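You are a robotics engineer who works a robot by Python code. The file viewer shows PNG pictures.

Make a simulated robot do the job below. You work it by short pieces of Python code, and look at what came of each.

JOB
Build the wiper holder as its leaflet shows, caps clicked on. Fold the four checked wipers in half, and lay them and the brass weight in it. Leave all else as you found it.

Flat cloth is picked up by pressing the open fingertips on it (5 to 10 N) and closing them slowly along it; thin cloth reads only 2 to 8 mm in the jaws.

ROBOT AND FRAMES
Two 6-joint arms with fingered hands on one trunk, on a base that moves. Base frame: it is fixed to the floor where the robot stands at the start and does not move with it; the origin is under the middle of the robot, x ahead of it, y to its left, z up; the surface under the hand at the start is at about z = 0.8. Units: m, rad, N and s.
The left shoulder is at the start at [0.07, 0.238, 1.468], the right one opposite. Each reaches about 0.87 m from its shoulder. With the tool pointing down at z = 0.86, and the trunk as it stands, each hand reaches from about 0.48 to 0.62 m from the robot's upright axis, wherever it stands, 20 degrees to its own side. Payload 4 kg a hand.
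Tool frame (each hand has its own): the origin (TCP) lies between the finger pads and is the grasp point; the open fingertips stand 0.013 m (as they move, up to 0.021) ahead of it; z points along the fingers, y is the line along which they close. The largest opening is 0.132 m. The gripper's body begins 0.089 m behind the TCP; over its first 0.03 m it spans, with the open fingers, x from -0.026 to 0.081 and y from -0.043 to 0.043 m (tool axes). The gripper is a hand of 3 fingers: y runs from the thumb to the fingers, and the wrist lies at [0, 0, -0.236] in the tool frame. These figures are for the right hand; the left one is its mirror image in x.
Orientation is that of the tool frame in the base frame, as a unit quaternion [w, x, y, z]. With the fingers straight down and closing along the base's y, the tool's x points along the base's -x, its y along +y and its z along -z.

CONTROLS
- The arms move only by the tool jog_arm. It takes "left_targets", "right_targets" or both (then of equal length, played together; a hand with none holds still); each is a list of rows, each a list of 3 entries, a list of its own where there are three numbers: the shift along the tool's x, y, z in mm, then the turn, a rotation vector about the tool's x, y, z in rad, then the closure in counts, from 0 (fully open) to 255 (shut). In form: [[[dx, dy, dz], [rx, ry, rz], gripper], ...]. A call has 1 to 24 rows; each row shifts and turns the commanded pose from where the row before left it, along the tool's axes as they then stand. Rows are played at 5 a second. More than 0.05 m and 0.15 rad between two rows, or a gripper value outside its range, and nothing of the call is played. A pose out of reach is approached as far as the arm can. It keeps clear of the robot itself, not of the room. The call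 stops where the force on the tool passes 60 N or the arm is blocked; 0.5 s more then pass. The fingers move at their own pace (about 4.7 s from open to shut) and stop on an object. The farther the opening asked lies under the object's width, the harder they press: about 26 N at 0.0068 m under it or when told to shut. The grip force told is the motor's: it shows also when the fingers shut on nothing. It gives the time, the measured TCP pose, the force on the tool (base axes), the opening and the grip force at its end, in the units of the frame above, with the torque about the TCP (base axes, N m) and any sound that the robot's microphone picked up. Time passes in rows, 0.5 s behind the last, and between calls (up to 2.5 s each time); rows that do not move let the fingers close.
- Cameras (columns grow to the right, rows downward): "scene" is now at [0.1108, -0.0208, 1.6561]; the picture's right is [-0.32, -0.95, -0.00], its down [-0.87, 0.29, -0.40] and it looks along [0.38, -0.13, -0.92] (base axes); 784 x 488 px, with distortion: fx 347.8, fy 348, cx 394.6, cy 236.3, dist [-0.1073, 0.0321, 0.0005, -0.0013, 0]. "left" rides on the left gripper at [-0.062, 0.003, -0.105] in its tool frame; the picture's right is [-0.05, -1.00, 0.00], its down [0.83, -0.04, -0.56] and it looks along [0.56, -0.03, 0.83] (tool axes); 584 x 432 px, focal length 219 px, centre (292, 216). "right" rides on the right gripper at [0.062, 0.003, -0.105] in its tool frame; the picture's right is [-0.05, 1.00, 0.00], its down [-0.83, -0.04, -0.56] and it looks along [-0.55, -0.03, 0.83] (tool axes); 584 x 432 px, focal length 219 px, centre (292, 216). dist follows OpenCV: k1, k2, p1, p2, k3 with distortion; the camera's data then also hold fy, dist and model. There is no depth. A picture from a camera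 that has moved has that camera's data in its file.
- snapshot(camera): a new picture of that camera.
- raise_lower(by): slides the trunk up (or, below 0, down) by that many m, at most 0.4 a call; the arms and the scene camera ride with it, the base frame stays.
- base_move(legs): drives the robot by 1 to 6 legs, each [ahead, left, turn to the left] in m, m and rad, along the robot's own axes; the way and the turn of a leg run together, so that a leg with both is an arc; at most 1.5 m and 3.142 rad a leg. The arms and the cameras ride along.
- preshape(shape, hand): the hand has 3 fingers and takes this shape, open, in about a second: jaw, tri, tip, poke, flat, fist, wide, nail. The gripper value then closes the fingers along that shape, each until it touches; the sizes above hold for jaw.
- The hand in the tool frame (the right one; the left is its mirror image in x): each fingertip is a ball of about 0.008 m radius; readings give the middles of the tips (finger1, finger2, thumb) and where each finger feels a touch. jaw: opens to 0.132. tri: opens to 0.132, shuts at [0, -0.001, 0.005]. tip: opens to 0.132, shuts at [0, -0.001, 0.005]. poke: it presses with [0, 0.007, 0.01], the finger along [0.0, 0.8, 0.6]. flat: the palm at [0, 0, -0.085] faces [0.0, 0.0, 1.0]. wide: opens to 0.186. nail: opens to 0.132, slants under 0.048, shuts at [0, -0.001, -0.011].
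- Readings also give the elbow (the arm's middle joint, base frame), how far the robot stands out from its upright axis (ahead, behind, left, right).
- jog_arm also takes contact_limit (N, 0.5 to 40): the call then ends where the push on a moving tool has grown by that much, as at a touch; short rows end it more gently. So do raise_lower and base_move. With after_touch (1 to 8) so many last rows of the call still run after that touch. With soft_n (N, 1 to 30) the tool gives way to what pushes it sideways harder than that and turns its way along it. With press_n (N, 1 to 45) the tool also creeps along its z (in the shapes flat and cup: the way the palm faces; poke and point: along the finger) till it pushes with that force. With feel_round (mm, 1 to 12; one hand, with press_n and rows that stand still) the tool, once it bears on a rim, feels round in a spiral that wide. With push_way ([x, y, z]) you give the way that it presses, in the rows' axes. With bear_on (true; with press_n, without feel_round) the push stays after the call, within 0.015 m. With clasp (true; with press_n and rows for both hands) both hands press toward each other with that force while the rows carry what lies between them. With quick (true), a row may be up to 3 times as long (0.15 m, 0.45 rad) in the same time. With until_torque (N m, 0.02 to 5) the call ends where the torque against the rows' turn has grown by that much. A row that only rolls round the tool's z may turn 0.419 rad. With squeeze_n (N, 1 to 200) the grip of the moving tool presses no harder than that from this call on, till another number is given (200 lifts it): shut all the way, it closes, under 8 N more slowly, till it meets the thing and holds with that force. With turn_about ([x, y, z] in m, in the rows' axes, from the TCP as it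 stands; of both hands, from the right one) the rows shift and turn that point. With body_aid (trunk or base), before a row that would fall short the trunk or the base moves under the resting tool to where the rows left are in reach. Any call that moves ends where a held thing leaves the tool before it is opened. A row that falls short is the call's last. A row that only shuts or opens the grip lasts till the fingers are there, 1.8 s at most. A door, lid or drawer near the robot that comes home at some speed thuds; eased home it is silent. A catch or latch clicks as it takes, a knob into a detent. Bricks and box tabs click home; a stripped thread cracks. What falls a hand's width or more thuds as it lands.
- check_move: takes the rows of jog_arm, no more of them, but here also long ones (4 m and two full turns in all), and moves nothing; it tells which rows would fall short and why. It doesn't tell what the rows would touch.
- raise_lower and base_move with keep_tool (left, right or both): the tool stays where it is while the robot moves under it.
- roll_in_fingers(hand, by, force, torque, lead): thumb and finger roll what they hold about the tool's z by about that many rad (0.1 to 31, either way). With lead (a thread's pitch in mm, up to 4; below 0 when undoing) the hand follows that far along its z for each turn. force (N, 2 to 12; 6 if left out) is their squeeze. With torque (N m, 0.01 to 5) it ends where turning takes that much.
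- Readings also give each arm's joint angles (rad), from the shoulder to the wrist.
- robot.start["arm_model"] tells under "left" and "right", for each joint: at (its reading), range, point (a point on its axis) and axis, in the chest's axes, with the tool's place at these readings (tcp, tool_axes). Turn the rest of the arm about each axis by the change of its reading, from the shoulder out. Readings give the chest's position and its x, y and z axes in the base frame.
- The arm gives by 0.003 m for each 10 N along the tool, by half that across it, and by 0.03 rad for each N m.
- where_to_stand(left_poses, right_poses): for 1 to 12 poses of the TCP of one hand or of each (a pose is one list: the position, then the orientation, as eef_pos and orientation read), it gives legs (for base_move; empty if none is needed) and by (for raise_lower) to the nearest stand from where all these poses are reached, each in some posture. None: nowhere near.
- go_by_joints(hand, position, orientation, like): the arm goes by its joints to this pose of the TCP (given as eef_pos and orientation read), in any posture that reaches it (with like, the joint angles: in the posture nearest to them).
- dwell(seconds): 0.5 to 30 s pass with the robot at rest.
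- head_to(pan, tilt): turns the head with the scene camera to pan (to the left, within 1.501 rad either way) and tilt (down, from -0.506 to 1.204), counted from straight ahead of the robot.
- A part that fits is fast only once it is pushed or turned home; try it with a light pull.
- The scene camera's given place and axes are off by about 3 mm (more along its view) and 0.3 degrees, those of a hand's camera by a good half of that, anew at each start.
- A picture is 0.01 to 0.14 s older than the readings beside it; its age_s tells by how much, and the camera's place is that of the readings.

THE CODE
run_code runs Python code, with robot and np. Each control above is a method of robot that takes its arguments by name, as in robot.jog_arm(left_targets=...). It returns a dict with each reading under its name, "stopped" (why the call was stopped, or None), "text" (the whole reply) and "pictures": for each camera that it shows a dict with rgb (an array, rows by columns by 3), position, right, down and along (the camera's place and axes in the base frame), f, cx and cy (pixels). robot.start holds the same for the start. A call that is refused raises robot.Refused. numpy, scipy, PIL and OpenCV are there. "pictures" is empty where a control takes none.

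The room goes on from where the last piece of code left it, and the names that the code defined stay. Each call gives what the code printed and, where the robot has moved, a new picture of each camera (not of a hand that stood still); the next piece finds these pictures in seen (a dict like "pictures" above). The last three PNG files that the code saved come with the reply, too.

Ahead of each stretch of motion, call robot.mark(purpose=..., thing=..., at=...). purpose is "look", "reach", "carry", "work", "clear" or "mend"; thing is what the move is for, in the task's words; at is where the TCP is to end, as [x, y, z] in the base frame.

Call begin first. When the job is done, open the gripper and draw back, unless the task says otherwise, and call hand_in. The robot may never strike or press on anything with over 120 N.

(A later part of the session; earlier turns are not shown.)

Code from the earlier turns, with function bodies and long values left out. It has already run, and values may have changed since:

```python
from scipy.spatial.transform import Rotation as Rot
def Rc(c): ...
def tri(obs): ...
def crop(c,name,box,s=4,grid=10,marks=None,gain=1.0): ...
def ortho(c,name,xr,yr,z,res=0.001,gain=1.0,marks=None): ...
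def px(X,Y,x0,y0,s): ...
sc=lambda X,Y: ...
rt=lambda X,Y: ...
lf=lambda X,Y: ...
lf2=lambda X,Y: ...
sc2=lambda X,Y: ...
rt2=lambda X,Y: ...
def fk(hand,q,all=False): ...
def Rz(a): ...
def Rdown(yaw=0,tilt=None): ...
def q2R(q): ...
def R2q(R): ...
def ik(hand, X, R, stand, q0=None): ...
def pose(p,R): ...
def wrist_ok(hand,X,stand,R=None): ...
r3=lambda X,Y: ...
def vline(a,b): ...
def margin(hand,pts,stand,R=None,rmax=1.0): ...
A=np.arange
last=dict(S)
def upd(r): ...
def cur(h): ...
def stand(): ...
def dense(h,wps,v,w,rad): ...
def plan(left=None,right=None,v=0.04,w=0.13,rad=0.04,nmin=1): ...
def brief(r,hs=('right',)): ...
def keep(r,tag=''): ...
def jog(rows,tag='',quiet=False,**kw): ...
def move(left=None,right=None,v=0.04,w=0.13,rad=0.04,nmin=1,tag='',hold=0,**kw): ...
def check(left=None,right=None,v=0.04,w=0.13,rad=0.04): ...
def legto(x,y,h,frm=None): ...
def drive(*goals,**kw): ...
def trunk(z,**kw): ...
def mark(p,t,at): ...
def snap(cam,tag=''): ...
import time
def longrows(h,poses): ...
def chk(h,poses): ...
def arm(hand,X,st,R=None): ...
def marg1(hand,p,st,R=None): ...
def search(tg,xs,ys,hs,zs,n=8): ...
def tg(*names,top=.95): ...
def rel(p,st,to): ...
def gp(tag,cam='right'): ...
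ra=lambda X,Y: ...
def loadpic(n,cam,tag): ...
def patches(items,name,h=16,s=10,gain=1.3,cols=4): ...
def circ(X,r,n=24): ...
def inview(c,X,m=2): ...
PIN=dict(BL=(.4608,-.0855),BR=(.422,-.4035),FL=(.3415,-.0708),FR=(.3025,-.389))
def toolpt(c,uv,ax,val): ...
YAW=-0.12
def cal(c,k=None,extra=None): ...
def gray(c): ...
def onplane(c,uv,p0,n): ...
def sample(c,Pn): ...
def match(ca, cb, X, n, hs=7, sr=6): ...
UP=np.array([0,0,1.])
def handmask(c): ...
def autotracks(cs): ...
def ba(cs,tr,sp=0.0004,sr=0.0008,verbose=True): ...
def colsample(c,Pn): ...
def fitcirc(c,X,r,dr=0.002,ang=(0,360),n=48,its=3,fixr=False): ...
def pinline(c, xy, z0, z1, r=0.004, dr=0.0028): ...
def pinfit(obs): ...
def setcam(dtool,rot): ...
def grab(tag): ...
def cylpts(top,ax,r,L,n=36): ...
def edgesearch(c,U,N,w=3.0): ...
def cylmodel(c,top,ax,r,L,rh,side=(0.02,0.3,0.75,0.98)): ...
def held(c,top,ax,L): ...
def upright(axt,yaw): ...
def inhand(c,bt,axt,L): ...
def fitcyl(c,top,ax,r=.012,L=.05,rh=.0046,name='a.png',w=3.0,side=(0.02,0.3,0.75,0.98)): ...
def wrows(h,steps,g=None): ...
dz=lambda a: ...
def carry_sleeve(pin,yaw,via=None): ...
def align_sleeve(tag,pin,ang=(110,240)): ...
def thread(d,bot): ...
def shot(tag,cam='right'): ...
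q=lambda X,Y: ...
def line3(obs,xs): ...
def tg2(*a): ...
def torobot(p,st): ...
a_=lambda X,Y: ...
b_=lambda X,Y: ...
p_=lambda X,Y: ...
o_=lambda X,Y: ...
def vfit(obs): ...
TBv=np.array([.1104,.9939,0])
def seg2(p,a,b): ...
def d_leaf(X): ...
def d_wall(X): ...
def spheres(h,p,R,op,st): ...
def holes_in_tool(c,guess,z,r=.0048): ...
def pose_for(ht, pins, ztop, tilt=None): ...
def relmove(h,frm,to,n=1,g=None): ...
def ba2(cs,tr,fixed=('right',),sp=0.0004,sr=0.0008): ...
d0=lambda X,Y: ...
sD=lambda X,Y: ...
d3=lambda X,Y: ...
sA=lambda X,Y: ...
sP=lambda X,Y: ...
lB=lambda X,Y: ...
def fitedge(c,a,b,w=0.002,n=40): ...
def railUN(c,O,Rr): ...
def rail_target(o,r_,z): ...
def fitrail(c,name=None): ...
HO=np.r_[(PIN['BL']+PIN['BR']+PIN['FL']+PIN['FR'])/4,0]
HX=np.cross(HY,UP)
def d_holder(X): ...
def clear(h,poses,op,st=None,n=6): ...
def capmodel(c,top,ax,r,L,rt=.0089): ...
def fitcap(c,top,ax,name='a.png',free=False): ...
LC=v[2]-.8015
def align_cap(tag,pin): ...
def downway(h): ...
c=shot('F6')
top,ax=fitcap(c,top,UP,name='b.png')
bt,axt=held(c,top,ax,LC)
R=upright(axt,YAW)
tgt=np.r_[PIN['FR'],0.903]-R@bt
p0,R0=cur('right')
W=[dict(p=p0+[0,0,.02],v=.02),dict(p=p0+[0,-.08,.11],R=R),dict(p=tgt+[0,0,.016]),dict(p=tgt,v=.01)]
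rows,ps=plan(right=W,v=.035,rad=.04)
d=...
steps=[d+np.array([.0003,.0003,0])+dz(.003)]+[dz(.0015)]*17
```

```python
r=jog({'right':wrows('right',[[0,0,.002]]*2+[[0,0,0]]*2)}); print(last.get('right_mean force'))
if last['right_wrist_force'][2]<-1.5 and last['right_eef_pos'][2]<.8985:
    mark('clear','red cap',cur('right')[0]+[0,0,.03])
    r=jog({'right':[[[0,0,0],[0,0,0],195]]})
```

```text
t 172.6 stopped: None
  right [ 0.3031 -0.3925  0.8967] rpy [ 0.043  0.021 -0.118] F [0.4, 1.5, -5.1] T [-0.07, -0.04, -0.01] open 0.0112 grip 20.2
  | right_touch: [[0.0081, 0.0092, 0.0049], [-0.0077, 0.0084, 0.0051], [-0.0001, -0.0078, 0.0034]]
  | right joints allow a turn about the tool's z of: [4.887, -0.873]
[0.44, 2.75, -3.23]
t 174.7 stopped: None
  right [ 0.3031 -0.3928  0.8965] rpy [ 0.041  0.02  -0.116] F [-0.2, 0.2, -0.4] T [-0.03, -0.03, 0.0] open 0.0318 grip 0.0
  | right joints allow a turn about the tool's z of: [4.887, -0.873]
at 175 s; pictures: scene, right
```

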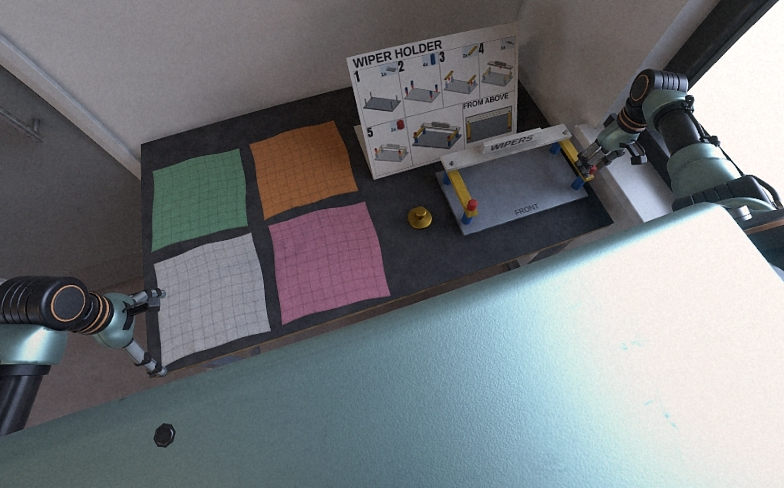

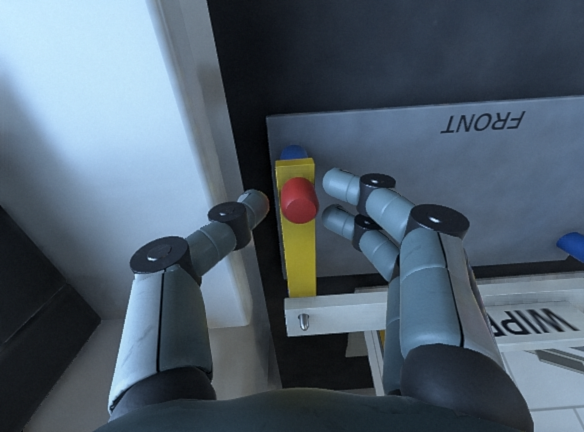

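```python
grab('F8')
CL=dict(green=[(.848,.629),(.812,.383),(.564,.421),(.599,.668)],orange=[(.813,.353),(.789,.105),(.538,.132),(.560,.379)],white=[(.566,.667),(.542,.419),(.291,.444),(.314,.692)],pink=[(.541,.375),(.502,.129),(.252,.172),(.293,.417)])
mark('reach','pink wiper',(.41,.357,.816))
r=upd(robot.preshape(shape='tip',hand='left')); print(last['left_fingertips'],last['left_opening'],last['left_shape'])
```

```text
[[-0.012, 0.0738, 0.0054], [0.0122, 0.0735, 0.0045], [0.0, -0.0752, 0.0038]] 0.132 tip
at 176 s; pictures: scene
```

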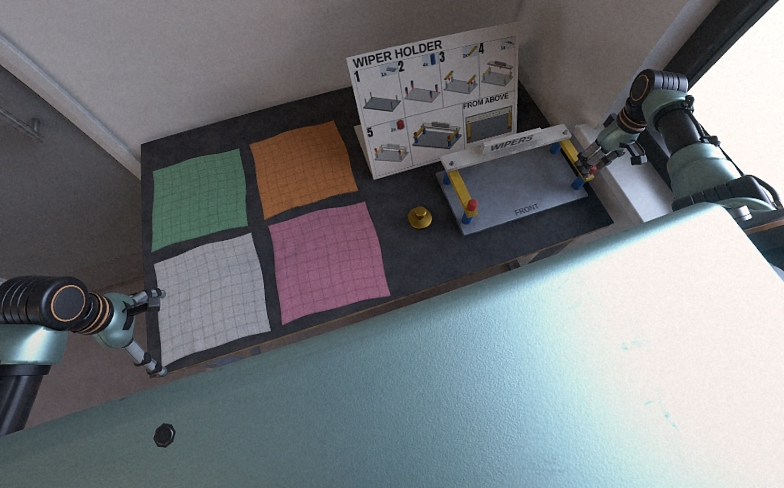

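```python
def cframe(k):
    FL_,FR_,NR_,NL_=[np.array(q) for q in CL[k]]; cen=(FL_+FR_+NR_+NL_)/4
    d=(FL_+FR_-NR_-NL_); l=(FL_+NL_-FR_-NR_); d=d/np.linalg.norm(d)+np.array([l[1],-l[0]])/np.linalg.norm(l)
    return cen,np.arctan2(d[1],d[0])
def hpose(cen,yaw,z,s,phi,psi,fwd=0.):
    d=np.array([np.cos(yaw),np.sin(yaw),0]); l=np.cross(UP,d); out={}
    phi=phi if np.ndim(phi) else (phi,phi)
    for h,sg,ph in(('left',1,phi[0]),('right',-1,phi[1])):
        R=Rot.from_rotvec(-l*np.radians(psi)).as_matrix()@Rot.from_rotvec(-sg*d*np.radians(ph)).as_matrix()@Rdown(yaw-np.pi/2)
        out[h]=(np.r_[cen[:2],z]+sg*s*l+fwd*d,R)
    return out
def marg2(P_,st): return [round(float(marg1(h,P_[h][0],st,P_[h][1])),3) for h in('left','right')]
for k in CL: print(k,cframe(k))
cen,yw=cframe('pink'); d=np.array([np.cos(yw),np.sin(yw)])
for zc in(1.28,1.32,1.36):
    print(zc,[(f,marg2(hpose(cen,yw,.816,.09,6,1.5),tuple(cen-f*d)+(yw,zc))) for f in(.56,.58,.60,.62)])
YH=np.arctan2(HX[1],HX[0])
def laypath(z0=.813):
    return [hpose(HO,YH,z0+.125,.09,15,10,.035),hpose(HO,YH,z0+.09,.09,15,15,.015),hpose(HO,YH,z0+.05,.09,15,20,-.03),hpose(HO,YH,z0+.017,.09,15,25,-.066)]
res=[]
for x in A(-.42,-.2,.01):
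  for y in A(-.12,.05,.02):
    for h in A(-.45,-.15,.025):
      for zc in(1.28,1.30,1.32,1.34):
        st=(x,y,h,zc); m=9
        for P_ in laypath():
            for hh in P_:
                a=arm(hh,P_[hh][0],st,P_[hh][1]); rm=np.interp(a['p'],[.45,.55,.77,1.1],[-.135,-.18,-.245,-.31]); m=min(m,(0.636-a['D'])*3,a['r']-rm,2-a['wa'])
            if m<-.03: break
        if m>-.03:
            sh=np.array([x,y,0])+Rz(h)@np.array([.074,-.30,0]); res.append((m,x,y,h,zc,(sh-np.array([.406,-.4936,0]))@TBv))
res.sort(reverse=True); res=np.array(res); print(res[res[:,5]>.05][:10].round(3))
clear('right',[P_['right'] for P_ in laypath()],.03,tuple(res[0,1:5]),n=8); clear('left',[P_['left'] for P_ in laypath()],.03,tuple(res[0,1:5]))
```

```text
green (array([0.7058, 0.5252]), np.float64(-0.14837015075809515))
orange (array([0.675 , 0.2422]), np.float64(-0.098718408448806))
white (array([0.4283, 0.5555]), np.float64(-0.0967770351821993))
pink (array([0.397 , 0.2732]), np.float64(-0.16528358395536902))
1.28 [(0.56, [-0.081, -0.081]), (0.58, [-0.043, -0.043]), (0.6, [-0.004, -0.004]), (0.62, [0.032, 0.032])]
1.32 [(0.56, [-0.066, -0.066]), (0.58, [-0.028, -0.028]), (0.6, [0.011, 0.011]), (0.62, [0.049, 0.049])]
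1.36 [(0.56, [-0.045, -0.045]), (0.58, [-0.006, -0.006]), (0.6, [0.037, 0.037]), (0.62, [0.008, 0.008])]
Traceback (most recent call last):
  File "code101", line 33, in <module>
    res.sort(reverse=True); res=np.array(res); print(res[res[:,5]>.05][:10].round(3))
                                                         ~~~^^^^^
IndexError: too many indices for array: array is 1-dimensional, but 2 were indexed
at 176 s; pictures: none, as the robot has not moved
```

```python
def world_fk(h,q):
    X,R=fk(h,q); Rb=np.array(last['chest axes']).T; return np.array(last['chest position'])+Rb@X,Rb@R
def reach_ok(h,p,r,e):
    def P_(r_):
        q=[p,r_,0,e,0,-1.5,0]; X,R,pts=fk(h,q,True); Rb=np.array(last['chest axes']).T; W_=np.array(last['chest position'])+Rb@pts[5]
        Rt=Rot.from_rotvec(-Rb[:,1]*.3).as_matrix()@Rdown(stand()[2]-np.pi/2); return W_+Rt[:,2]*.2363,Rt
    a,b=P_(0.1),P_(r); tx=chk(h,[a,b])['text']; A_=arm(h,b[0],stand(),b[1])
    return tx.startswith('every'),A_['p'],A_['r']
BND=[]
for e in(0.6,1.1):
  for p in(.2,.35,.45,.55,.65,.75,.85,.95,1.05):
    if p+e>1.95: continue
    lo,hi=-.40,-.05
    for it in range(6):
        m=(lo+hi)/2; ok,pp,rr=reach_ok('left',p,m,e)
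        if ok: hi=m; best=(pp,rr)
        else: lo=m
    BND.append((e,p,round(hi,3),round(best[0],3),round(best[1],3))); print(BND[-1])
```

```text
(0.6, 0.2, -0.198, np.float64(0.27), np.float64(-0.192))
(0.6, 0.35, -0.198, np.float64(0.417), np.float64(-0.192))
(0.6, 0.45, -0.23, np.float64(0.516), np.float64(-0.224))
(0.6, 0.55, -0.269, np.float64(0.616), np.float64(-0.262))
(0.6, 0.65, -0.302, np.float64(0.715), np.float64(-0.294))
(0.6, 0.75, -0.334, np.float64(0.815), np.float64(-0.327))
(0.6, 0.85, -0.362, np.float64(0.915), np.float64(-0.354))
(0.6, 0.95, -0.384, np.float64(1.016), np.float64(-0.375))
(0.6, 1.05, -0.395, np.float64(1.117), np.float64(-0.386))
(1.1, 0.2, -0.198, np.float64(0.279), np.float64(-0.186))
(1.1, 0.35, -0.203, np.float64(0.428), np.float64(-0.191))
(1.1, 0.45, -0.241, np.float64(0.529), np.float64(-0.228))
(1.1, 0.55, -0.274, np.float64(0.63), np.float64(-0.26))
(1.1, 0.65, -0.307, np.float64(0.731), np.float64(-0.291))
(1.1, 0.75, -0.34, np.float64(0.832), np.float64(-0.323))
at 176 s; pictures: scene
```

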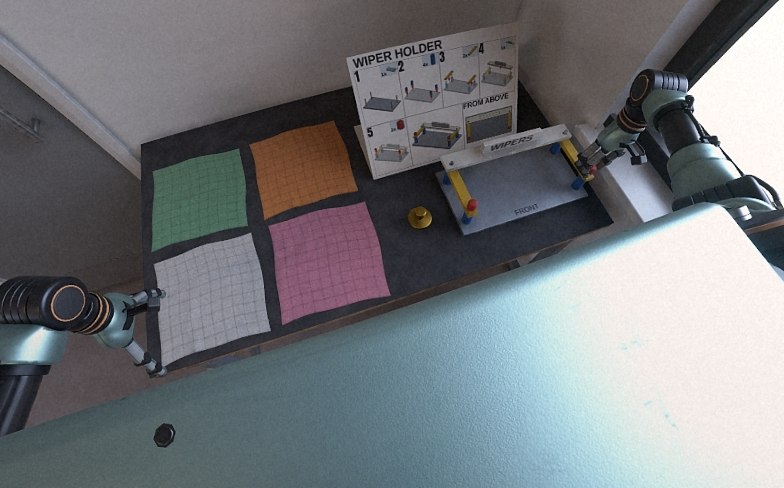

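```python
def reach_ok(h,p,r,e):
    def P_(r_):
        q=[p,r_,0,e,0,-1.5,0]; X,R,pts=fk(h,q,True); Rb=np.array(last['chest axes']).T; W_=np.array(last['chest position'])+Rb@pts[5]
        Rt=Rot.from_rotvec(-Rb[:,1]*.3).as_matrix()@Rdown(stand()[2]-np.pi/2); return W_+Rt[:,2]*.2363,Rt
    a,b=P_(0.1),P_(r); tx=chk(h,[a,b])['text']; A_=arm(h,b[0],stand(),b[1])
    return tx.startswith('every'),A_['p'],A_['r'],tx
for e in(0.45,1.1):
  for p in(.2,.35,.45,.55,.65,.75,.85,.95):
    if p+e>1.95: continue
    lo,hi=-.40,-.05; best=(0,0); bad=''
    for it in range(6):
        m=(lo+hi)/2; ok,pp,rr,tx=reach_ok('right',p,m,e)
        if ok: hi=m; best=(pp,rr)
        else: lo=m; bad=tx[30:110]
    print(e,p,round(hi,3),round(best[0],3),round(best[1],3),bad)
```

```text
0.45 0.2 -0.17 0.271 -0.171 ow 2 (row 2: the arm would meet the robot's body; short by 0.005 m and 0.0 rad; 
0.45 0.35 -0.165 0.418 -0.166 ow 2 (row 2: the arm would meet the robot's body; short by 0.005 m and 0.0 rad; 
0.45 0.45 -0.187 0.517 -0.188 ow 2 (row 2: the arm would meet the robot's body; short by 0.004 m and 0.0 rad; 
0.45 0.55 -0.22 0.616 -0.221 ow 2 (row 2: the arm would meet the robot's body; short by 0.006 m and 0.0 rad; 
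0.45 0.65 -0.247 0.716 -0.248 ow 2 (row 2: the arm would meet the robot's body; short by 0.004 m and 0.0 rad; 
0.45 0.75 -0.274 0.816 -0.276 ow 2 (row 2: the arm would meet the robot's body; short by 0.004 m and 0.0 rad; 
0.45 0.85 -0.302 0.916 -0.303 ow 2 (row 2: the arm would meet the robot's body; short by 0.006 m and 0.0 rad; 
0.45 0.95 -0.323 1.017 -0.325 ow 2 (row 2: the arm would meet the robot's body; short by 0.005 m and 0.0 rad; 
1.1 0.2 -0.17 0.283 -0.167 ow 2 (row 2: the arm would meet the robot's body; short by 0.006 m and 0.0 rad; 
1.1 0.35 -0.17 0.433 -0.168 ow 2 (row 2: the arm would meet the robot's body; short by 0.006 m and 0.0 rad; 
1.1 0.45 -0.198 0.533 -0.194 ow 2 (row 2: the arm would meet the robot's body; short by 0.003 m and 0.0 rad; 
1.1 0.55 -0.23 0.634 -0.226 ow 2 (row 2: the arm would meet the robot's body; short by 0.004 m and 0.0 rad; 
1.1 0.65 -0.263 0.735 -0.258 ow 2 (row 2: the arm would meet the robot's body; short by 0.006 m and 0.0 rad; 
1.1 0.75 -0.291 0.836 -0.284 ow 2 (row 2: the arm would meet the robot's body; short by 0.006 m and 0.0 rad;
at 176 s; pictures: scene
```

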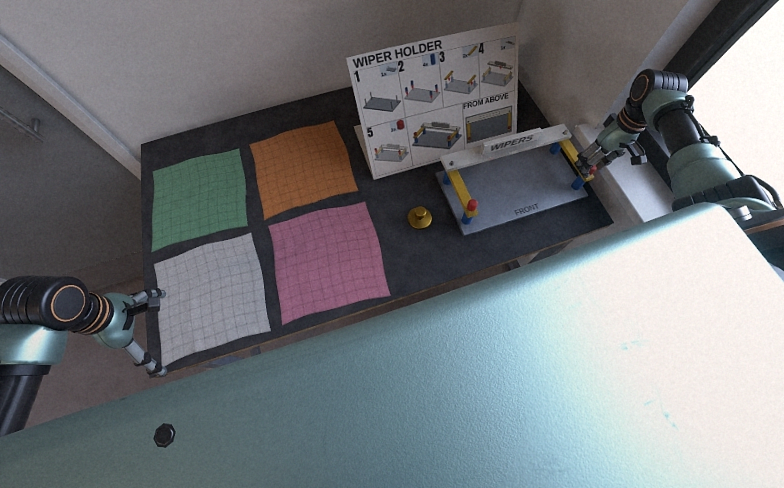

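```python
def rmin(h,p):
    return np.interp(p,[.43,.52,.62,.72,.82,.92,1.02,1.12],[-.165,-.188,-.22,-.248,-.276,-.303,-.325,-.34] if h=='right' else [-.19,-.224,-.26,-.29,-.322,-.352,-.373,-.385])+.01
def marg1(hand,p,st,R=None):
    a=arm(hand,p,st,R)
    return min((0.636-a['D'])*3,a['r']-rmin(hand,a['p']),(2.3-a['e'])/2,(1.25-a['r'])/3,(1.98-a['wa']),(a['p']+1.1)/2)
def laypath(z0=.813,s=.09,phi=16,psi=(22,20)):
    pts=[(.02,.125),(.03,.10),(-.005,.075),(-.04,.04),(-.062,.018)]
    return [hpose(HO,YH,z0+z,s,phi,psi[0]+(psi[1]-psi[0])*i/4,x) for i,(x,z) in enumerate(pts)]
def beststand(Ps,xs,ys,hs,zs,cond=None,n=6):
    res=[]
    for x in xs:
      for y in ys:
        for h in hs:
          if cond and not cond(x,y,h): continue
          for zc in zs:
            m=9
            for P_ in Ps:
                for hh in P_:
                    m=min(m,marg1(hh,P_[hh][0],(x,y,h,zc),P_[hh][1]))
                    if m<-.02: break
                if m<-.02: break
            if m>-.02: res.append((m,x,y,h,zc))
    res.sort(reverse=True); return np.round(np.array(res[:n]),3)
wallgap=lambda x,y,h:(np.array([x,y,0])+Rz(h)@np.array([.074,-.30,0])-np.array([.406,-.4936,0]))@TBv
t=time.time()
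for phi,s in((16,.09),(20,.085)):
    Ps=laypath(s=s,phi=phi); Ps=[Ps[4],Ps[1],Ps[0]]
    b=beststand(Ps,A(-.38,-.22,.01),A(-.1,.0,.01),A(-.36,-.18,.01),(1.26,1.30,1.34),lambda x,y,h:.055<wallgap(x,y,h)<.085); print(phi,s,b,time.time()-t)
    if len(b):
        clear('right',[P_['right'] for P_ in laypath(s=s,phi=phi)],.03,tuple(b[0,1:5]),n=6); clear('left',[P_['left'] for P_ in laypath(s=s,phi=phi)],.03,tuple(b[0,1:5]),n=3)
for zc in(1.26,1.30,1.34):
    print(zc,[(f,marg2(hpose(cen,yw,.816,.09,6,1.5),tuple(cen-f*d)+(yw,zc))) for f in(.58,.60,.62,.64)])
crop(gp('F8','scene'),'a.png',(560,0,784,300),4,gain=1.4)
```

```text
16 0.09 [[ 0.014 -0.26  -0.05  -0.36   1.34 ]
 [ 0.013 -0.29  -0.05  -0.34   1.26 ]
 [ 0.01  -0.29  -0.05  -0.33   1.26 ]
 [ 0.008 -0.27  -0.05  -0.36   1.3  ]
 [ 0.008 -0.28  -0.05  -0.36   1.26 ]
 [ 0.005 -0.29  -0.05  -0.35   1.26 ]] 0.23075461387634277
[(0.0031, ('holder', 'tip'), 1), (0.0156, ('holder', 'dip'), 1), (0.0198, ('holder', 'pip'), 4), (0.0211, ('holder', 'prox'), 4), (0.0215, ('holder', 'mid'), 4), (0.0254, ('holder', 'palm'), 4)]
[(0.0031, ('holder', 'tip'), 1), (0.0156, ('holder', 'dip'), 1), (0.0198, ('holder', 'pip'), 4)]
20 0.085 [[ 0.028 -0.25  -0.05  -0.36   1.34 ]
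 [ 0.025 -0.28  -0.05  -0.35   1.26 ]
 [ 0.024 -0.26  -0.05  -0.36   1.3  ]
 [ 0.023 -0.27  -0.05  -0.36   1.26 ]
 [ 0.023 -0.27  -0.05  -0.35   1.3  ]
 [ 0.02  -0.28  -0.05  -0.34   1.26 ]] 0.5167956352233887
[(0.0034, ('holder', 'tip'), 1), (0.0157, ('holder', 'dip'), 1), (0.0207, ('holder', 'pip'), 4), (0.0209, ('holder', 'prox'), 4), (0.0221, ('holder', 'palm'), 4), (0.0244, ('holder', 'mid'), 4)]
[(0.0034, ('holder', 'tip'), 1), (0.0157, ('holder', 'dip'), 1), (0.0207, ('holder', 'pip'), 4)]
1.26 [(0.58, [0.002, -0.039]), (0.6, [0.041, -0.001]), (0.62, [0.082, 0.037]), (0.64, [0.078, 0.077])]
1.3 [(0.58, [0.013, -0.027]), (0.6, [0.053, 0.01]), (0.62, [0.087, 0.05]), (0.64, [0.033, 0.033])]
1.34 [(0.58, [0.031, -0.009]), (0.6, [0.073, 0.03]), (0.62, [0.034, 0.034]), (0.64, [-0.018, -0.018])]
at 176 s; pictures: a.png
```

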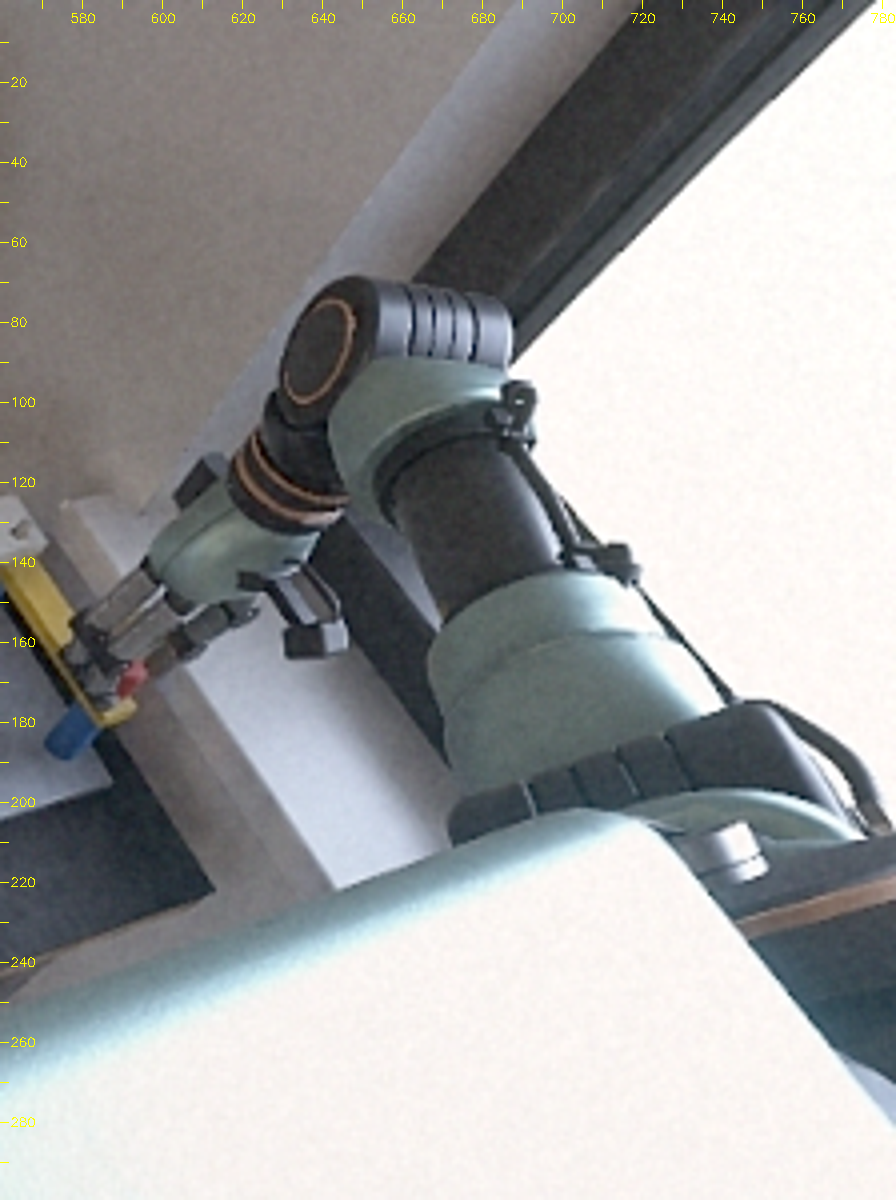

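```python
for phi,s in((22,.085),(24,.085)):
    Ps=laypath(s=s,phi=phi); Ps=[Ps[4],Ps[1],Ps[0]]
    b=beststand(Ps,A(-.32,-.2,.01),A(-.1,.02,.01),A(-.44,-.28,.01),(1.30,1.32),lambda x,y,h:.055<wallgap(x,y,h)<.10,3); print(phi,s,b)
    clear('right',[P_['right'] for P_ in laypath(s=s,phi=phi)[2:]],.03,tuple(b[0,1:5]),n=6)
cen,yw=cframe('pink'); d=np.array([np.cos(yw),np.sin(yw)]); l=np.array([-d[1],d[0]])
print([(f,o,marg2(hpose(cen,yw,.816,.085,8,2),tuple(cen-f*d+o*l)+(yw,1.31))) for f in(.60,.615) for o in(0,.01)])
stP=tuple(cen-.612*d+.008*l)+(yw,); print(stP)
p0,R0=cur('right'); pl,Rl=cur('left')
W=[dict(p=p0+[0,0,.04],R=R0,g=185),dict(p=p0+[.0,.13,.07],R=Rdown(stand()[2]-np.pi/2),g=165)]
rows,ps=plan(right=W,v=.04,w=.145,rad=.02); clear('right',ps['right'][2:],.04); check(right=W,w=.145,rad=.02)
mark('reach','pink wiper',hpose(cen,yw,.816,.085,8,2)['right'][0])
r=move(right=W,left=[dict(p=pl,g=165)],v=.04,w=.145,rad=.02)
print(last['left_fingertips'],last['right_fingertips'])
r=drive(stP)
```

```text
22 0.085 [[ 0.039 -0.25  -0.05  -0.36   1.32 ]
 [ 0.037 -0.26  -0.05  -0.36   1.3  ]
 [ 0.036 -0.26  -0.05  -0.35   1.3  ]]
[(0.0185, ('holder', 'prox'), 2), (0.0188, ('holder', 'palm'), 2), (0.0189, ('holder', 'pip'), 2), (0.0203, ('holder', 'tip'), 0), (0.0234, ('holder', 'mid'), 2), (0.0261, ('holder', 'dip'), 0)]
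24 0.085 [[ 0.051 -0.25  -0.05  -0.36   1.3  ]
 [ 0.048 -0.24  -0.05  -0.36   1.32 ]
 [ 0.047 -0.24  -0.04  -0.38   1.32 ]]
[(0.0155, ('holder', 'palm'), 2), (0.0162, ('holder', 'prox'), 2), (0.0172, ('holder', 'pip'), 2), (0.0201, ('holder', 'tip'), 0), (0.0224, ('holder', 'mid'), 2), (0.0255, ('holder', 'dip'), 0)]
[(0.6, 0, [0.058, 0.016]), (0.6, 0.01, [0.043, 0.031]), (0.615, 0, [0.09, 0.045]), (0.615, 0.01, [0.077, 0.06])]
(np.float64(-0.2053432461963565), np.float64(0.3818345926530807), np.float64(-0.16528358395536902))
[(0.0301, ('holder', 'tip'), 0), (0.0504, ('holder', 'dip'), 0), (0.0596, ('wall', 'tip'), 0), (0.0659, ('holder', 'mid'), 0), (0.0734, ('wall', 'dip'), 0), (0.0824, ('holder', 'pip'), 0)]
13 rows: every row is in reach
right fingertips at the last pose, as now bent (base frame): [[0.328, -0.253, 0.964], [0.325, -0.277, 0.964], [0.278, -0.26, 0.965]]
t 178.5 stopped: None
  left [0.343  0.6181 0.9236] rpy [-0.003 -0.    -1.687] F [-0.1, -0.4, -0.1] T [0.07, -0.02, 0.02] open 0.046 grip 0.0
  right [ 0.3025 -0.2626  0.9686] rpy [ 0.006  0.    -1.687] F [-0.4, 0.1, -0.5] T [-0.02, -0.07, 0.0] open 0.047 grip 0.1
  | left joints allow a turn about the tool's z of: [3.316, -2.618]
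  | right joints allow a turn about the tool's z of: [2.793, -3.142]
[[-0.0117, 0.0304, 0.0051], [0.0119, 0.0316, 0.0049], [-0.0004, -0.0333, 0.0032]] [[0.0122, 0.0329, 0.0049], [-0.0124, 0.0303, 0.0045], [0.0003, -0.0315, 0.0037]]
t 180.7 stopped: None
  left [0.1913 0.6997 0.9237] rpy [-0.003 -0.    -1.732] F [0.1, -0.2, 0.0] T [0.04, 0.0, 0.03] open 0.046 grip 0.1
  right [ 0.1105 -0.1786  0.9689] rpy [ 0.006  0.    -1.732] F [0.1, 0.6, -0.8] T [-0.12, 0.02, 0.0] open 0.047 grip 0.0
stand (-0.2023, 0.3799, -0.157, 1.3899) [0.46, 0.27, 0.54, 0.59]
at 181 s; pictures: scene, right, left
```

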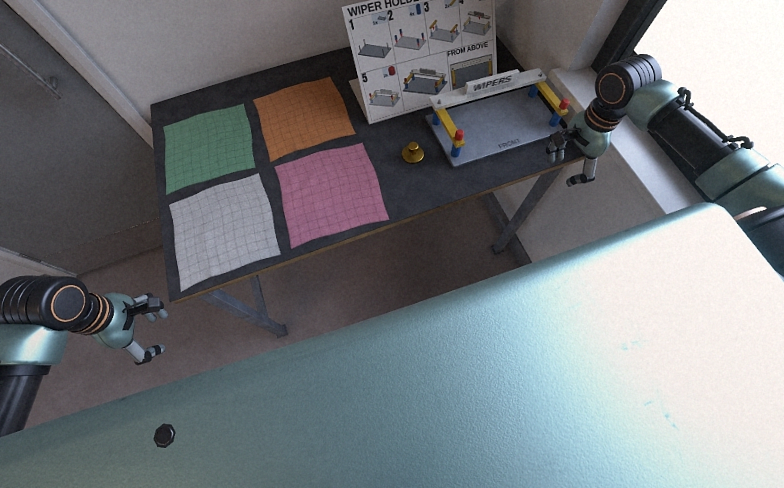

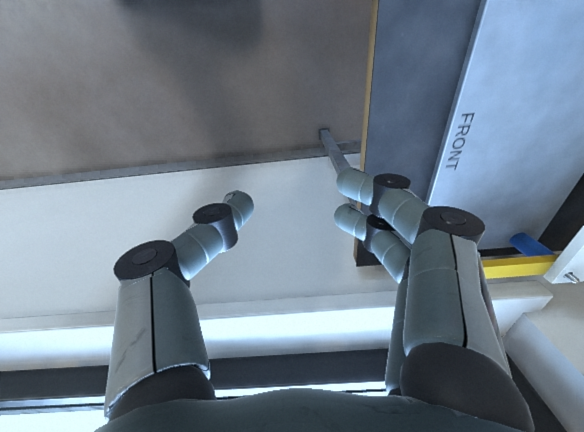

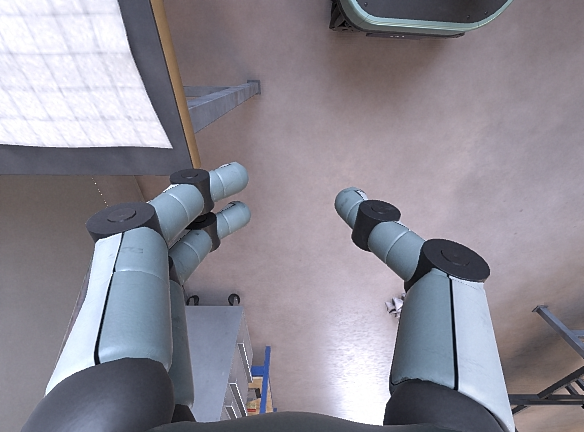

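```python
grab('P0')
mark('reach','pink wiper',hpose(cen,yw,.816,.085,8,2)['right'][0])
r=trunk(1.31)
def findcloth(c,k,z=.8026,name=None):
    cen,yw=cframe(k); res=.001; xr=(cen[0]-.2,cen[0]+.2); yr=(cen[1]-.2,cen[1]+.2)
    ortho(c,name,xr,yr,z,.0005,1.2,marks=np.array(CL[k]))
findcloth(cal(gp('P0','scene')),'pink',name='a.png')
PH=hpose(cen,yw,.828,.085,8,2); d3=np.r_[d,0]; l3=np.r_[l,0]
Wl=[dict(p=PH['left'][0]+.13*l3-.04*d3+[0,0,.055],g=170),dict(p=PH['left'][0]+[0,0,.03],R=PH['left'][1]),dict(p=PH['left'][0],v=.015)]
Wr=[dict(p=PH['right'][0]-.13*l3-.04*d3+[0,0,.065],g=170),dict(p=PH['right'][0]+[0,0,.03],R=PH['right'][1]),dict(p=PH['right'][0],v=.015)]
check(left=Wl,right=Wr)
rows,ps=plan(left=Wl,right=Wr); clear('right',ps['right'],.045)
```

```text
t 182.2 stopped: None
  left [0.1916 0.6992 0.8441] rpy [-0.003 -0.    -1.732] F [-0.3, -0.3, -0.1] T [0.05, -0.04, 0.02] open 0.046 grip 0.1
  right [ 0.111  -0.1786  0.8894] rpy [ 0.006  0.    -1.732] F [-0.1, 0.3, -0.5] T [-0.05, -0.03, 0.0] open 0.047 grip 0.0
stand (-0.2022, 0.3799, -0.157, 1.3094)
15 rows: every row is in reach
left fingertips at the last pose, as now bent (base frame): [[0.44, 0.34, 0.826], [0.444, 0.363, 0.823], [0.378, 0.362, 0.823]]
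right fingertips at the last pose, as now bent (base frame): [[0.417, 0.196, 0.825], [0.412, 0.173, 0.822], [0.352, 0.195, 0.823]]
[(0.0478, ('holder', 'tip'), 5), (0.0491, ('holder', 'dip'), 5), (0.0501, ('holder', 'mid'), 5), (0.0528, ('holder', 'pip'), 5), (0.0766, ('holder', 'prox'), 5), (0.1055, ('holder', 'palm'), 5)]
at 182 s; pictures: scene, right, left, a.png
```

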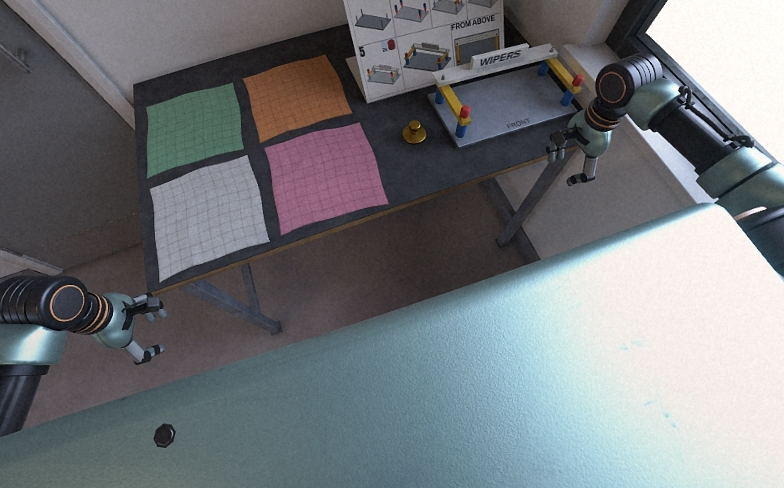

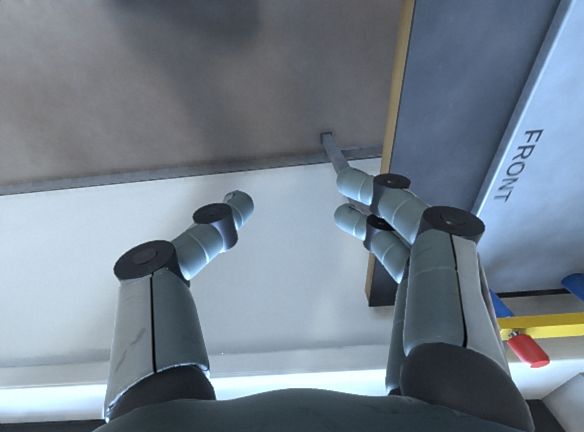

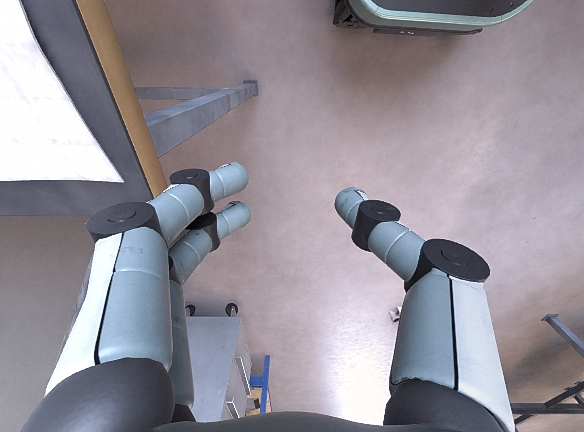

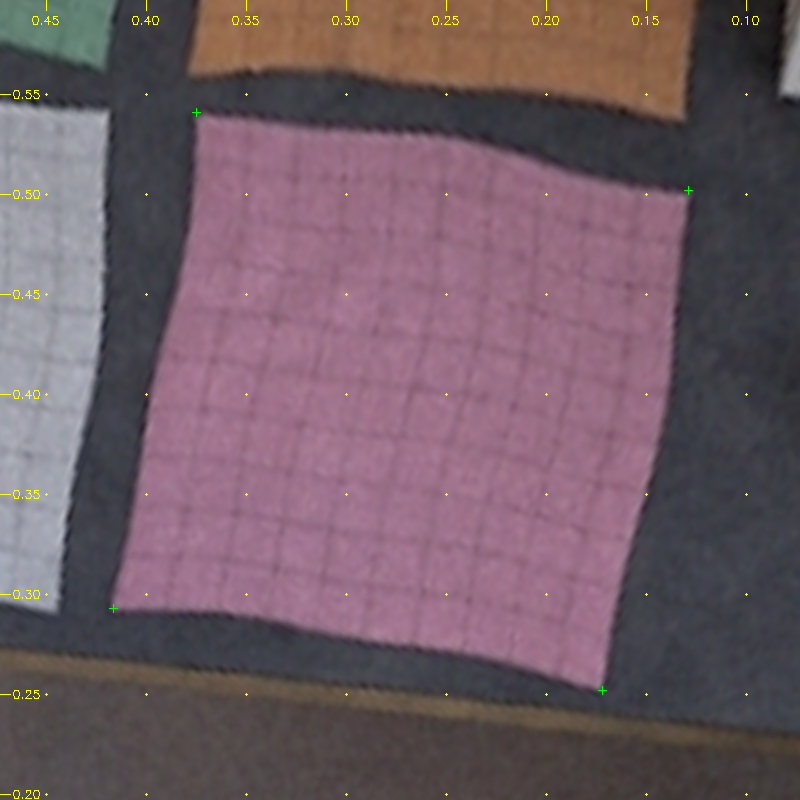

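```python
r=move(left=Wl,right=Wr)
print(last['left_fingertips'],last['right_fingertips'])
```

```text
t 186.2 stopped: None
  left [0.4111 0.3572 0.8283] rpy [ 0.037 -0.136 -1.744] F [-0.1, 0.0, -0.1] T [0.0, -0.01, 0.01] open 0.0442 grip 0.0
  right [0.3832 0.189  0.8273] rpy [ 0.035  0.139 -1.727] F [-0.3, 0.5, -0.1] T [-0.07, -0.06, 0.0] open 0.0447 grip 0.0
  | left joints allow a turn about the tool's z of: [3.142, -2.793]
  | right joints allow a turn about the tool's z of: [2.793, -3.142]
[[-0.0124, 0.0303, 0.006], [0.0116, 0.0295, 0.0048], [-0.0003, -0.0309, 0.0041]] [[0.0123, 0.0304, 0.0055], [-0.0115, 0.0296, 0.0057], [0.0005, -0.0312, 0.0029]]
at 186 s; pictures: scene, right, left
```

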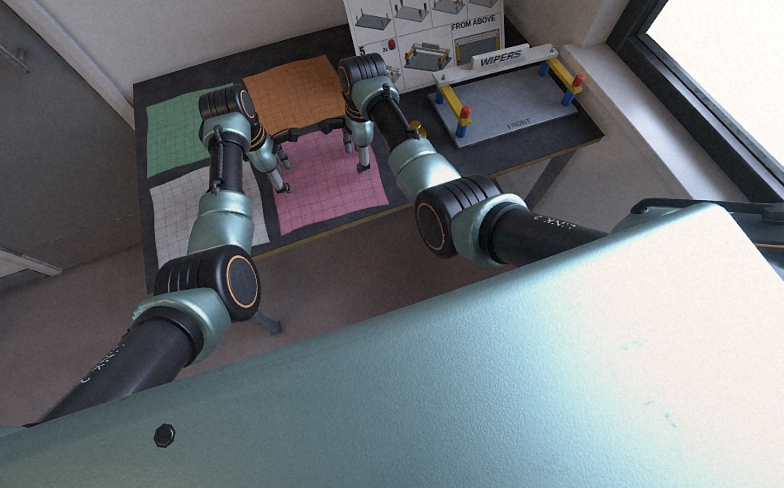

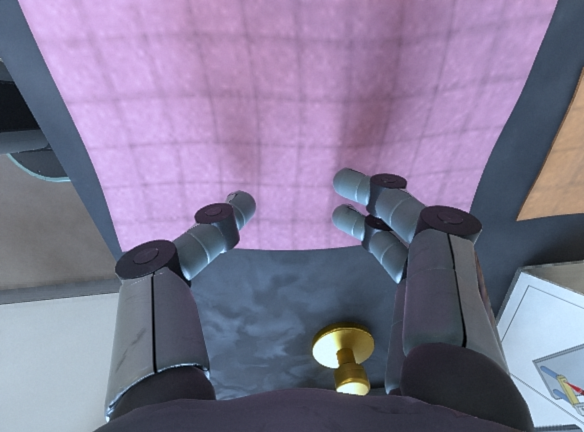

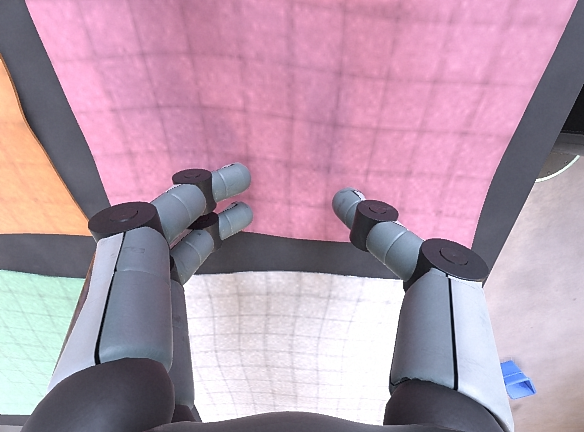

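```python
grab('P1')
Z=[0,0,0]
def still(g): return [Z,Z,int(g)]
def tips(h):
    p,R=cur(h); return np.array([p+R@np.array(t) for t in last[h+'_fingertips']])
mark('work','pink wiper',cur('right')[0]-[0,0,.012])
r=jog({'left':[still(170)]*5,'right':[still(170)]*5},press_n=7)
print(tips('left'),tips('right'))
```

```text
t 187.6 stopped: None
  left [0.4108 0.3551 0.8151] rpy [ 0.038 -0.136 -1.745] F [0.3, 1.0, 1.5] T [0.03, 0.03, -0.03] open 0.0442 grip 0.2
  right [0.384  0.1907 0.8158] rpy [ 0.035  0.136 -1.727] F [-1.2, -0.4, 4.8] T [-0.1, 0.08, 0.0] open 0.0455 grip 0.0
  | left_touch: [-, -, [0.0045, -0.0343, 0.0141]]
  | right_touch: [-, -, [-0.0054, -0.0352, 0.0134]]
  | left joints allow a turn about the tool's z of: [3.142, -2.793]
  | right joints allow a turn about the tool's z of: [2.793, -3.142]
[[0.4386 0.3371 0.812 ]
 [0.4419 0.3608 0.8099]
 [0.3804 0.3594 0.8099]] [[0.4162 0.1986 0.8131]
 [0.4117 0.1754 0.8096]
 [0.3535 0.1966 0.8119]]
at 188 s; pictures: scene, right, left
```

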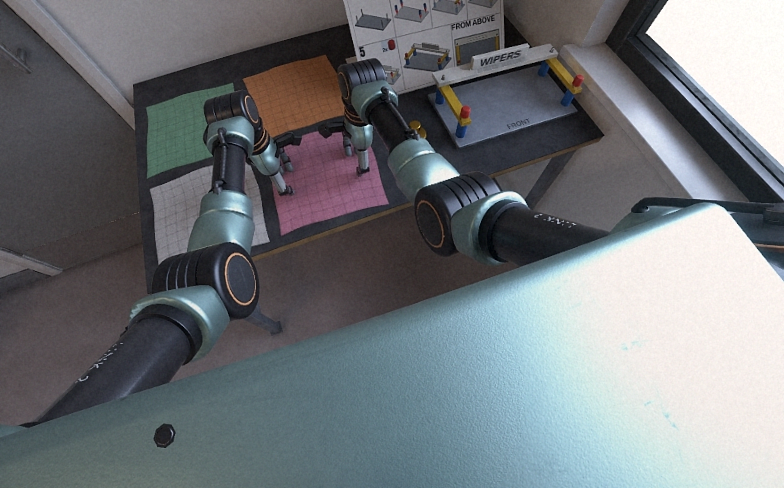

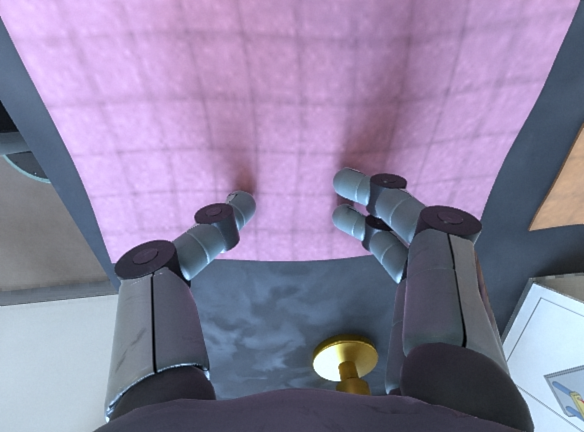

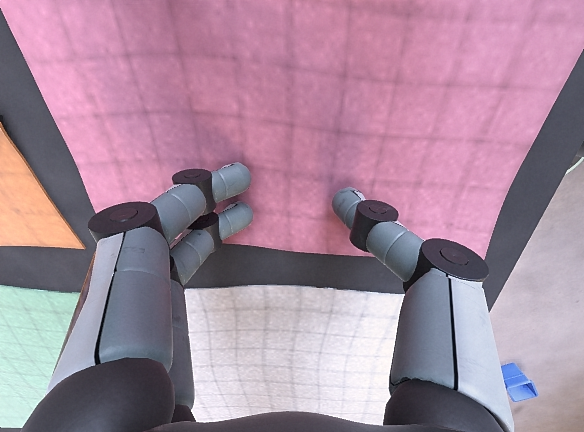

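```python
r=jog({'left':[still(170)]*4,'right':[still(170)]*4},press_n=8)
print(tips('left'),tips('right'))
```

```text
t 188.7 stopped: None
  left [0.4108 0.3551 0.8152] rpy [ 0.035 -0.136 -1.745] F [0.2, 1.9, 7.6] T [0.11, 0.22, -0.06] open 0.0435 grip 0.0
  right [0.3839 0.1907 0.8163] rpy [ 0.035  0.133 -1.73 ] F [-1.0, -1.3, 8.1] T [-0.12, 0.13, 0.0] open 0.0435 grip 0.1
  | left_touch: [-, -, [0.0046, -0.0338, 0.0133]]
  | right_touch: [-, -, [-0.005, -0.0348, 0.0134]]
  | left joints allow a turn about the tool's z of: [3.142, -2.793]
  | right joints allow a turn about the tool's z of: [2.793, -3.142]
[[0.4386 0.3371 0.812 ]
 [0.4419 0.3608 0.8099]
 [0.3804 0.3594 0.8101]] [[0.4161 0.1985 0.8135]
 [0.4123 0.1751 0.8097]
 [0.3534 0.1966 0.8124]]
at 189 s; pictures: scene
```

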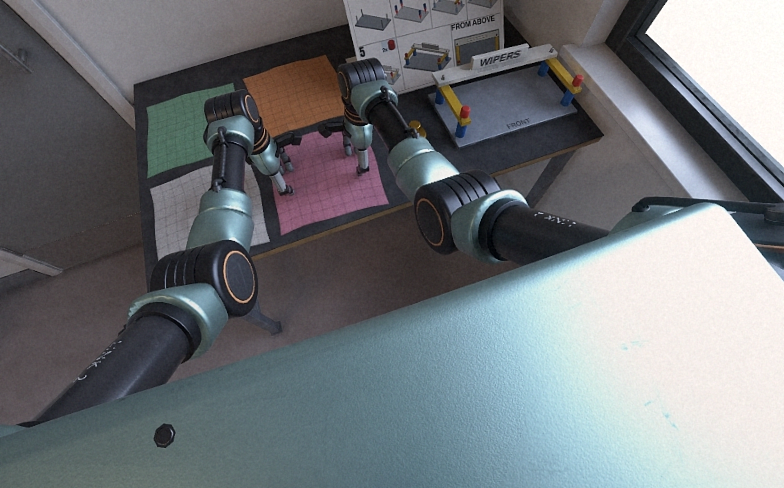

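```python
gs=np.linspace(170,255,13)[1:]
rowsL=[[Z,[.021,0,0],170],still(170),still(170)]+[still(g) for g in gs]+[still(255)]*2
rowsR=[[Z,[.012,0,0],170],still(170),still(170)]+[still(g) for g in gs]+[still(255)]*2
r=jog({'left':rowsL,'right':rowsR},press_n=8,squeeze_n=26)
print(last['left_fingertips'],last['right_fingertips'])
```

```text
t 190.6 stopped: stopped in row 4 (left hand): the held thing left the tool; the commanded pose is now the measured one
  left [0.414  0.354  0.8151] rpy [ 0.025 -0.136 -1.746] F [-1.6, 0.7, 3.0] T [0.03, -0.06, 0.05] open 0.039 grip 0.0
  right [0.3884 0.1897 0.8157] rpy [ 0.042  0.135 -1.727] F [0.9, 0.5, 0.8] T [-0.06, -0.11, 0.01] open 0.029 grip 4.3
  | left_touch: [-, [0.016, 0.0252, 0.0142], -]
  | left joints allow a turn about the tool's z of: [3.142, -2.793]
  | right joints allow a turn about the tool's z of: [2.793, -3.142]
  | stopped in row 4 (left hand): the held thing left the tool; the commanded pose is now the measured one
[[-0.0118, 0.0279, 0.0055], [0.0119, 0.0257, 0.0055], [0.0004, -0.0278, 0.0041]] [[0.0119, 0.0198, 0.0039], [-0.0123, 0.0224, 0.0053], [-0.0001, -0.02, 0.0031]]
at 191 s; pictures: scene, right, left
```

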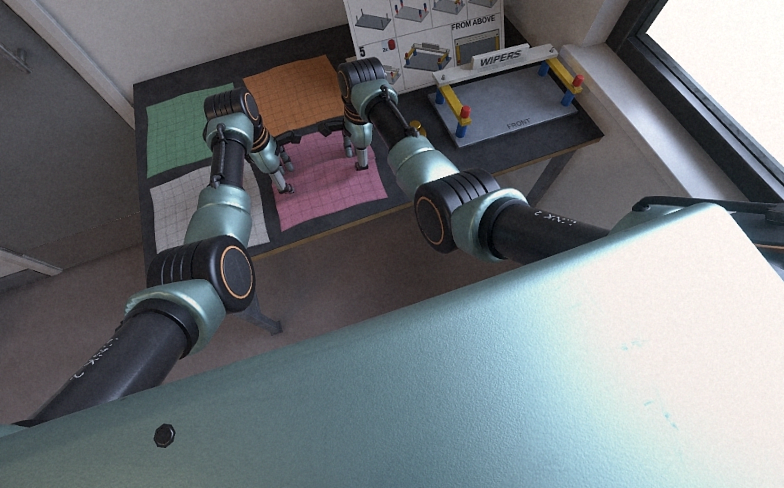

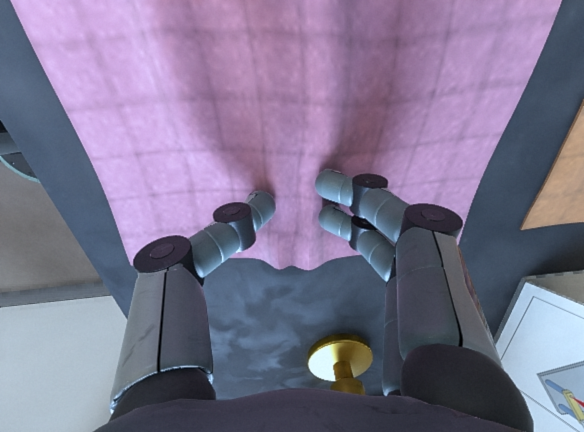

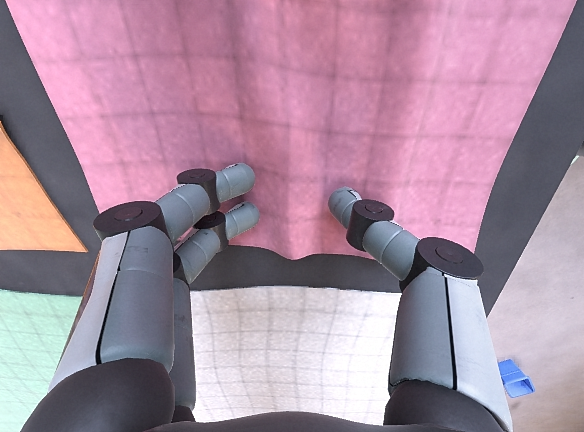

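```python
grab('P2')
r=jog({'left':[still(180)]*2+[still(255)]*7,'right':[still(200)]*2+[still(255)]*7},press_n=6,squeeze_n=26)
print(last['left_fingertips'],last['right_fingertips'])
```

```text
t 195.7 stopped: None
  left [0.415  0.3525 0.8158] rpy [ 0.03  -0.142 -1.745] F [2.7, -1.4, 6.0] T [-0.01, 0.0, 0.05] open 0.0 grip 25.9
  right [0.3869 0.1911 0.8163] rpy [ 0.04   0.139 -1.727] F [-2.0, 1.9, 6.3] T [0.0, -0.01, 0.01] open 0.001 grip 25.9
  | left joints allow a turn about the tool's z of: [3.142, -2.793]
  | right joints allow a turn about the tool's z of: [2.793, -3.142]
[[-0.012, 0.0072, 0.0058], [0.012, 0.01, 0.0049], [0.0005, -0.0005, 0.003]] [[0.0117, 0.0014, 0.0043], [-0.0119, 0.0106, 0.0023], [-0.0002, -0.0055, 0.0029]]
at 196 s; pictures: scene, right, left
```

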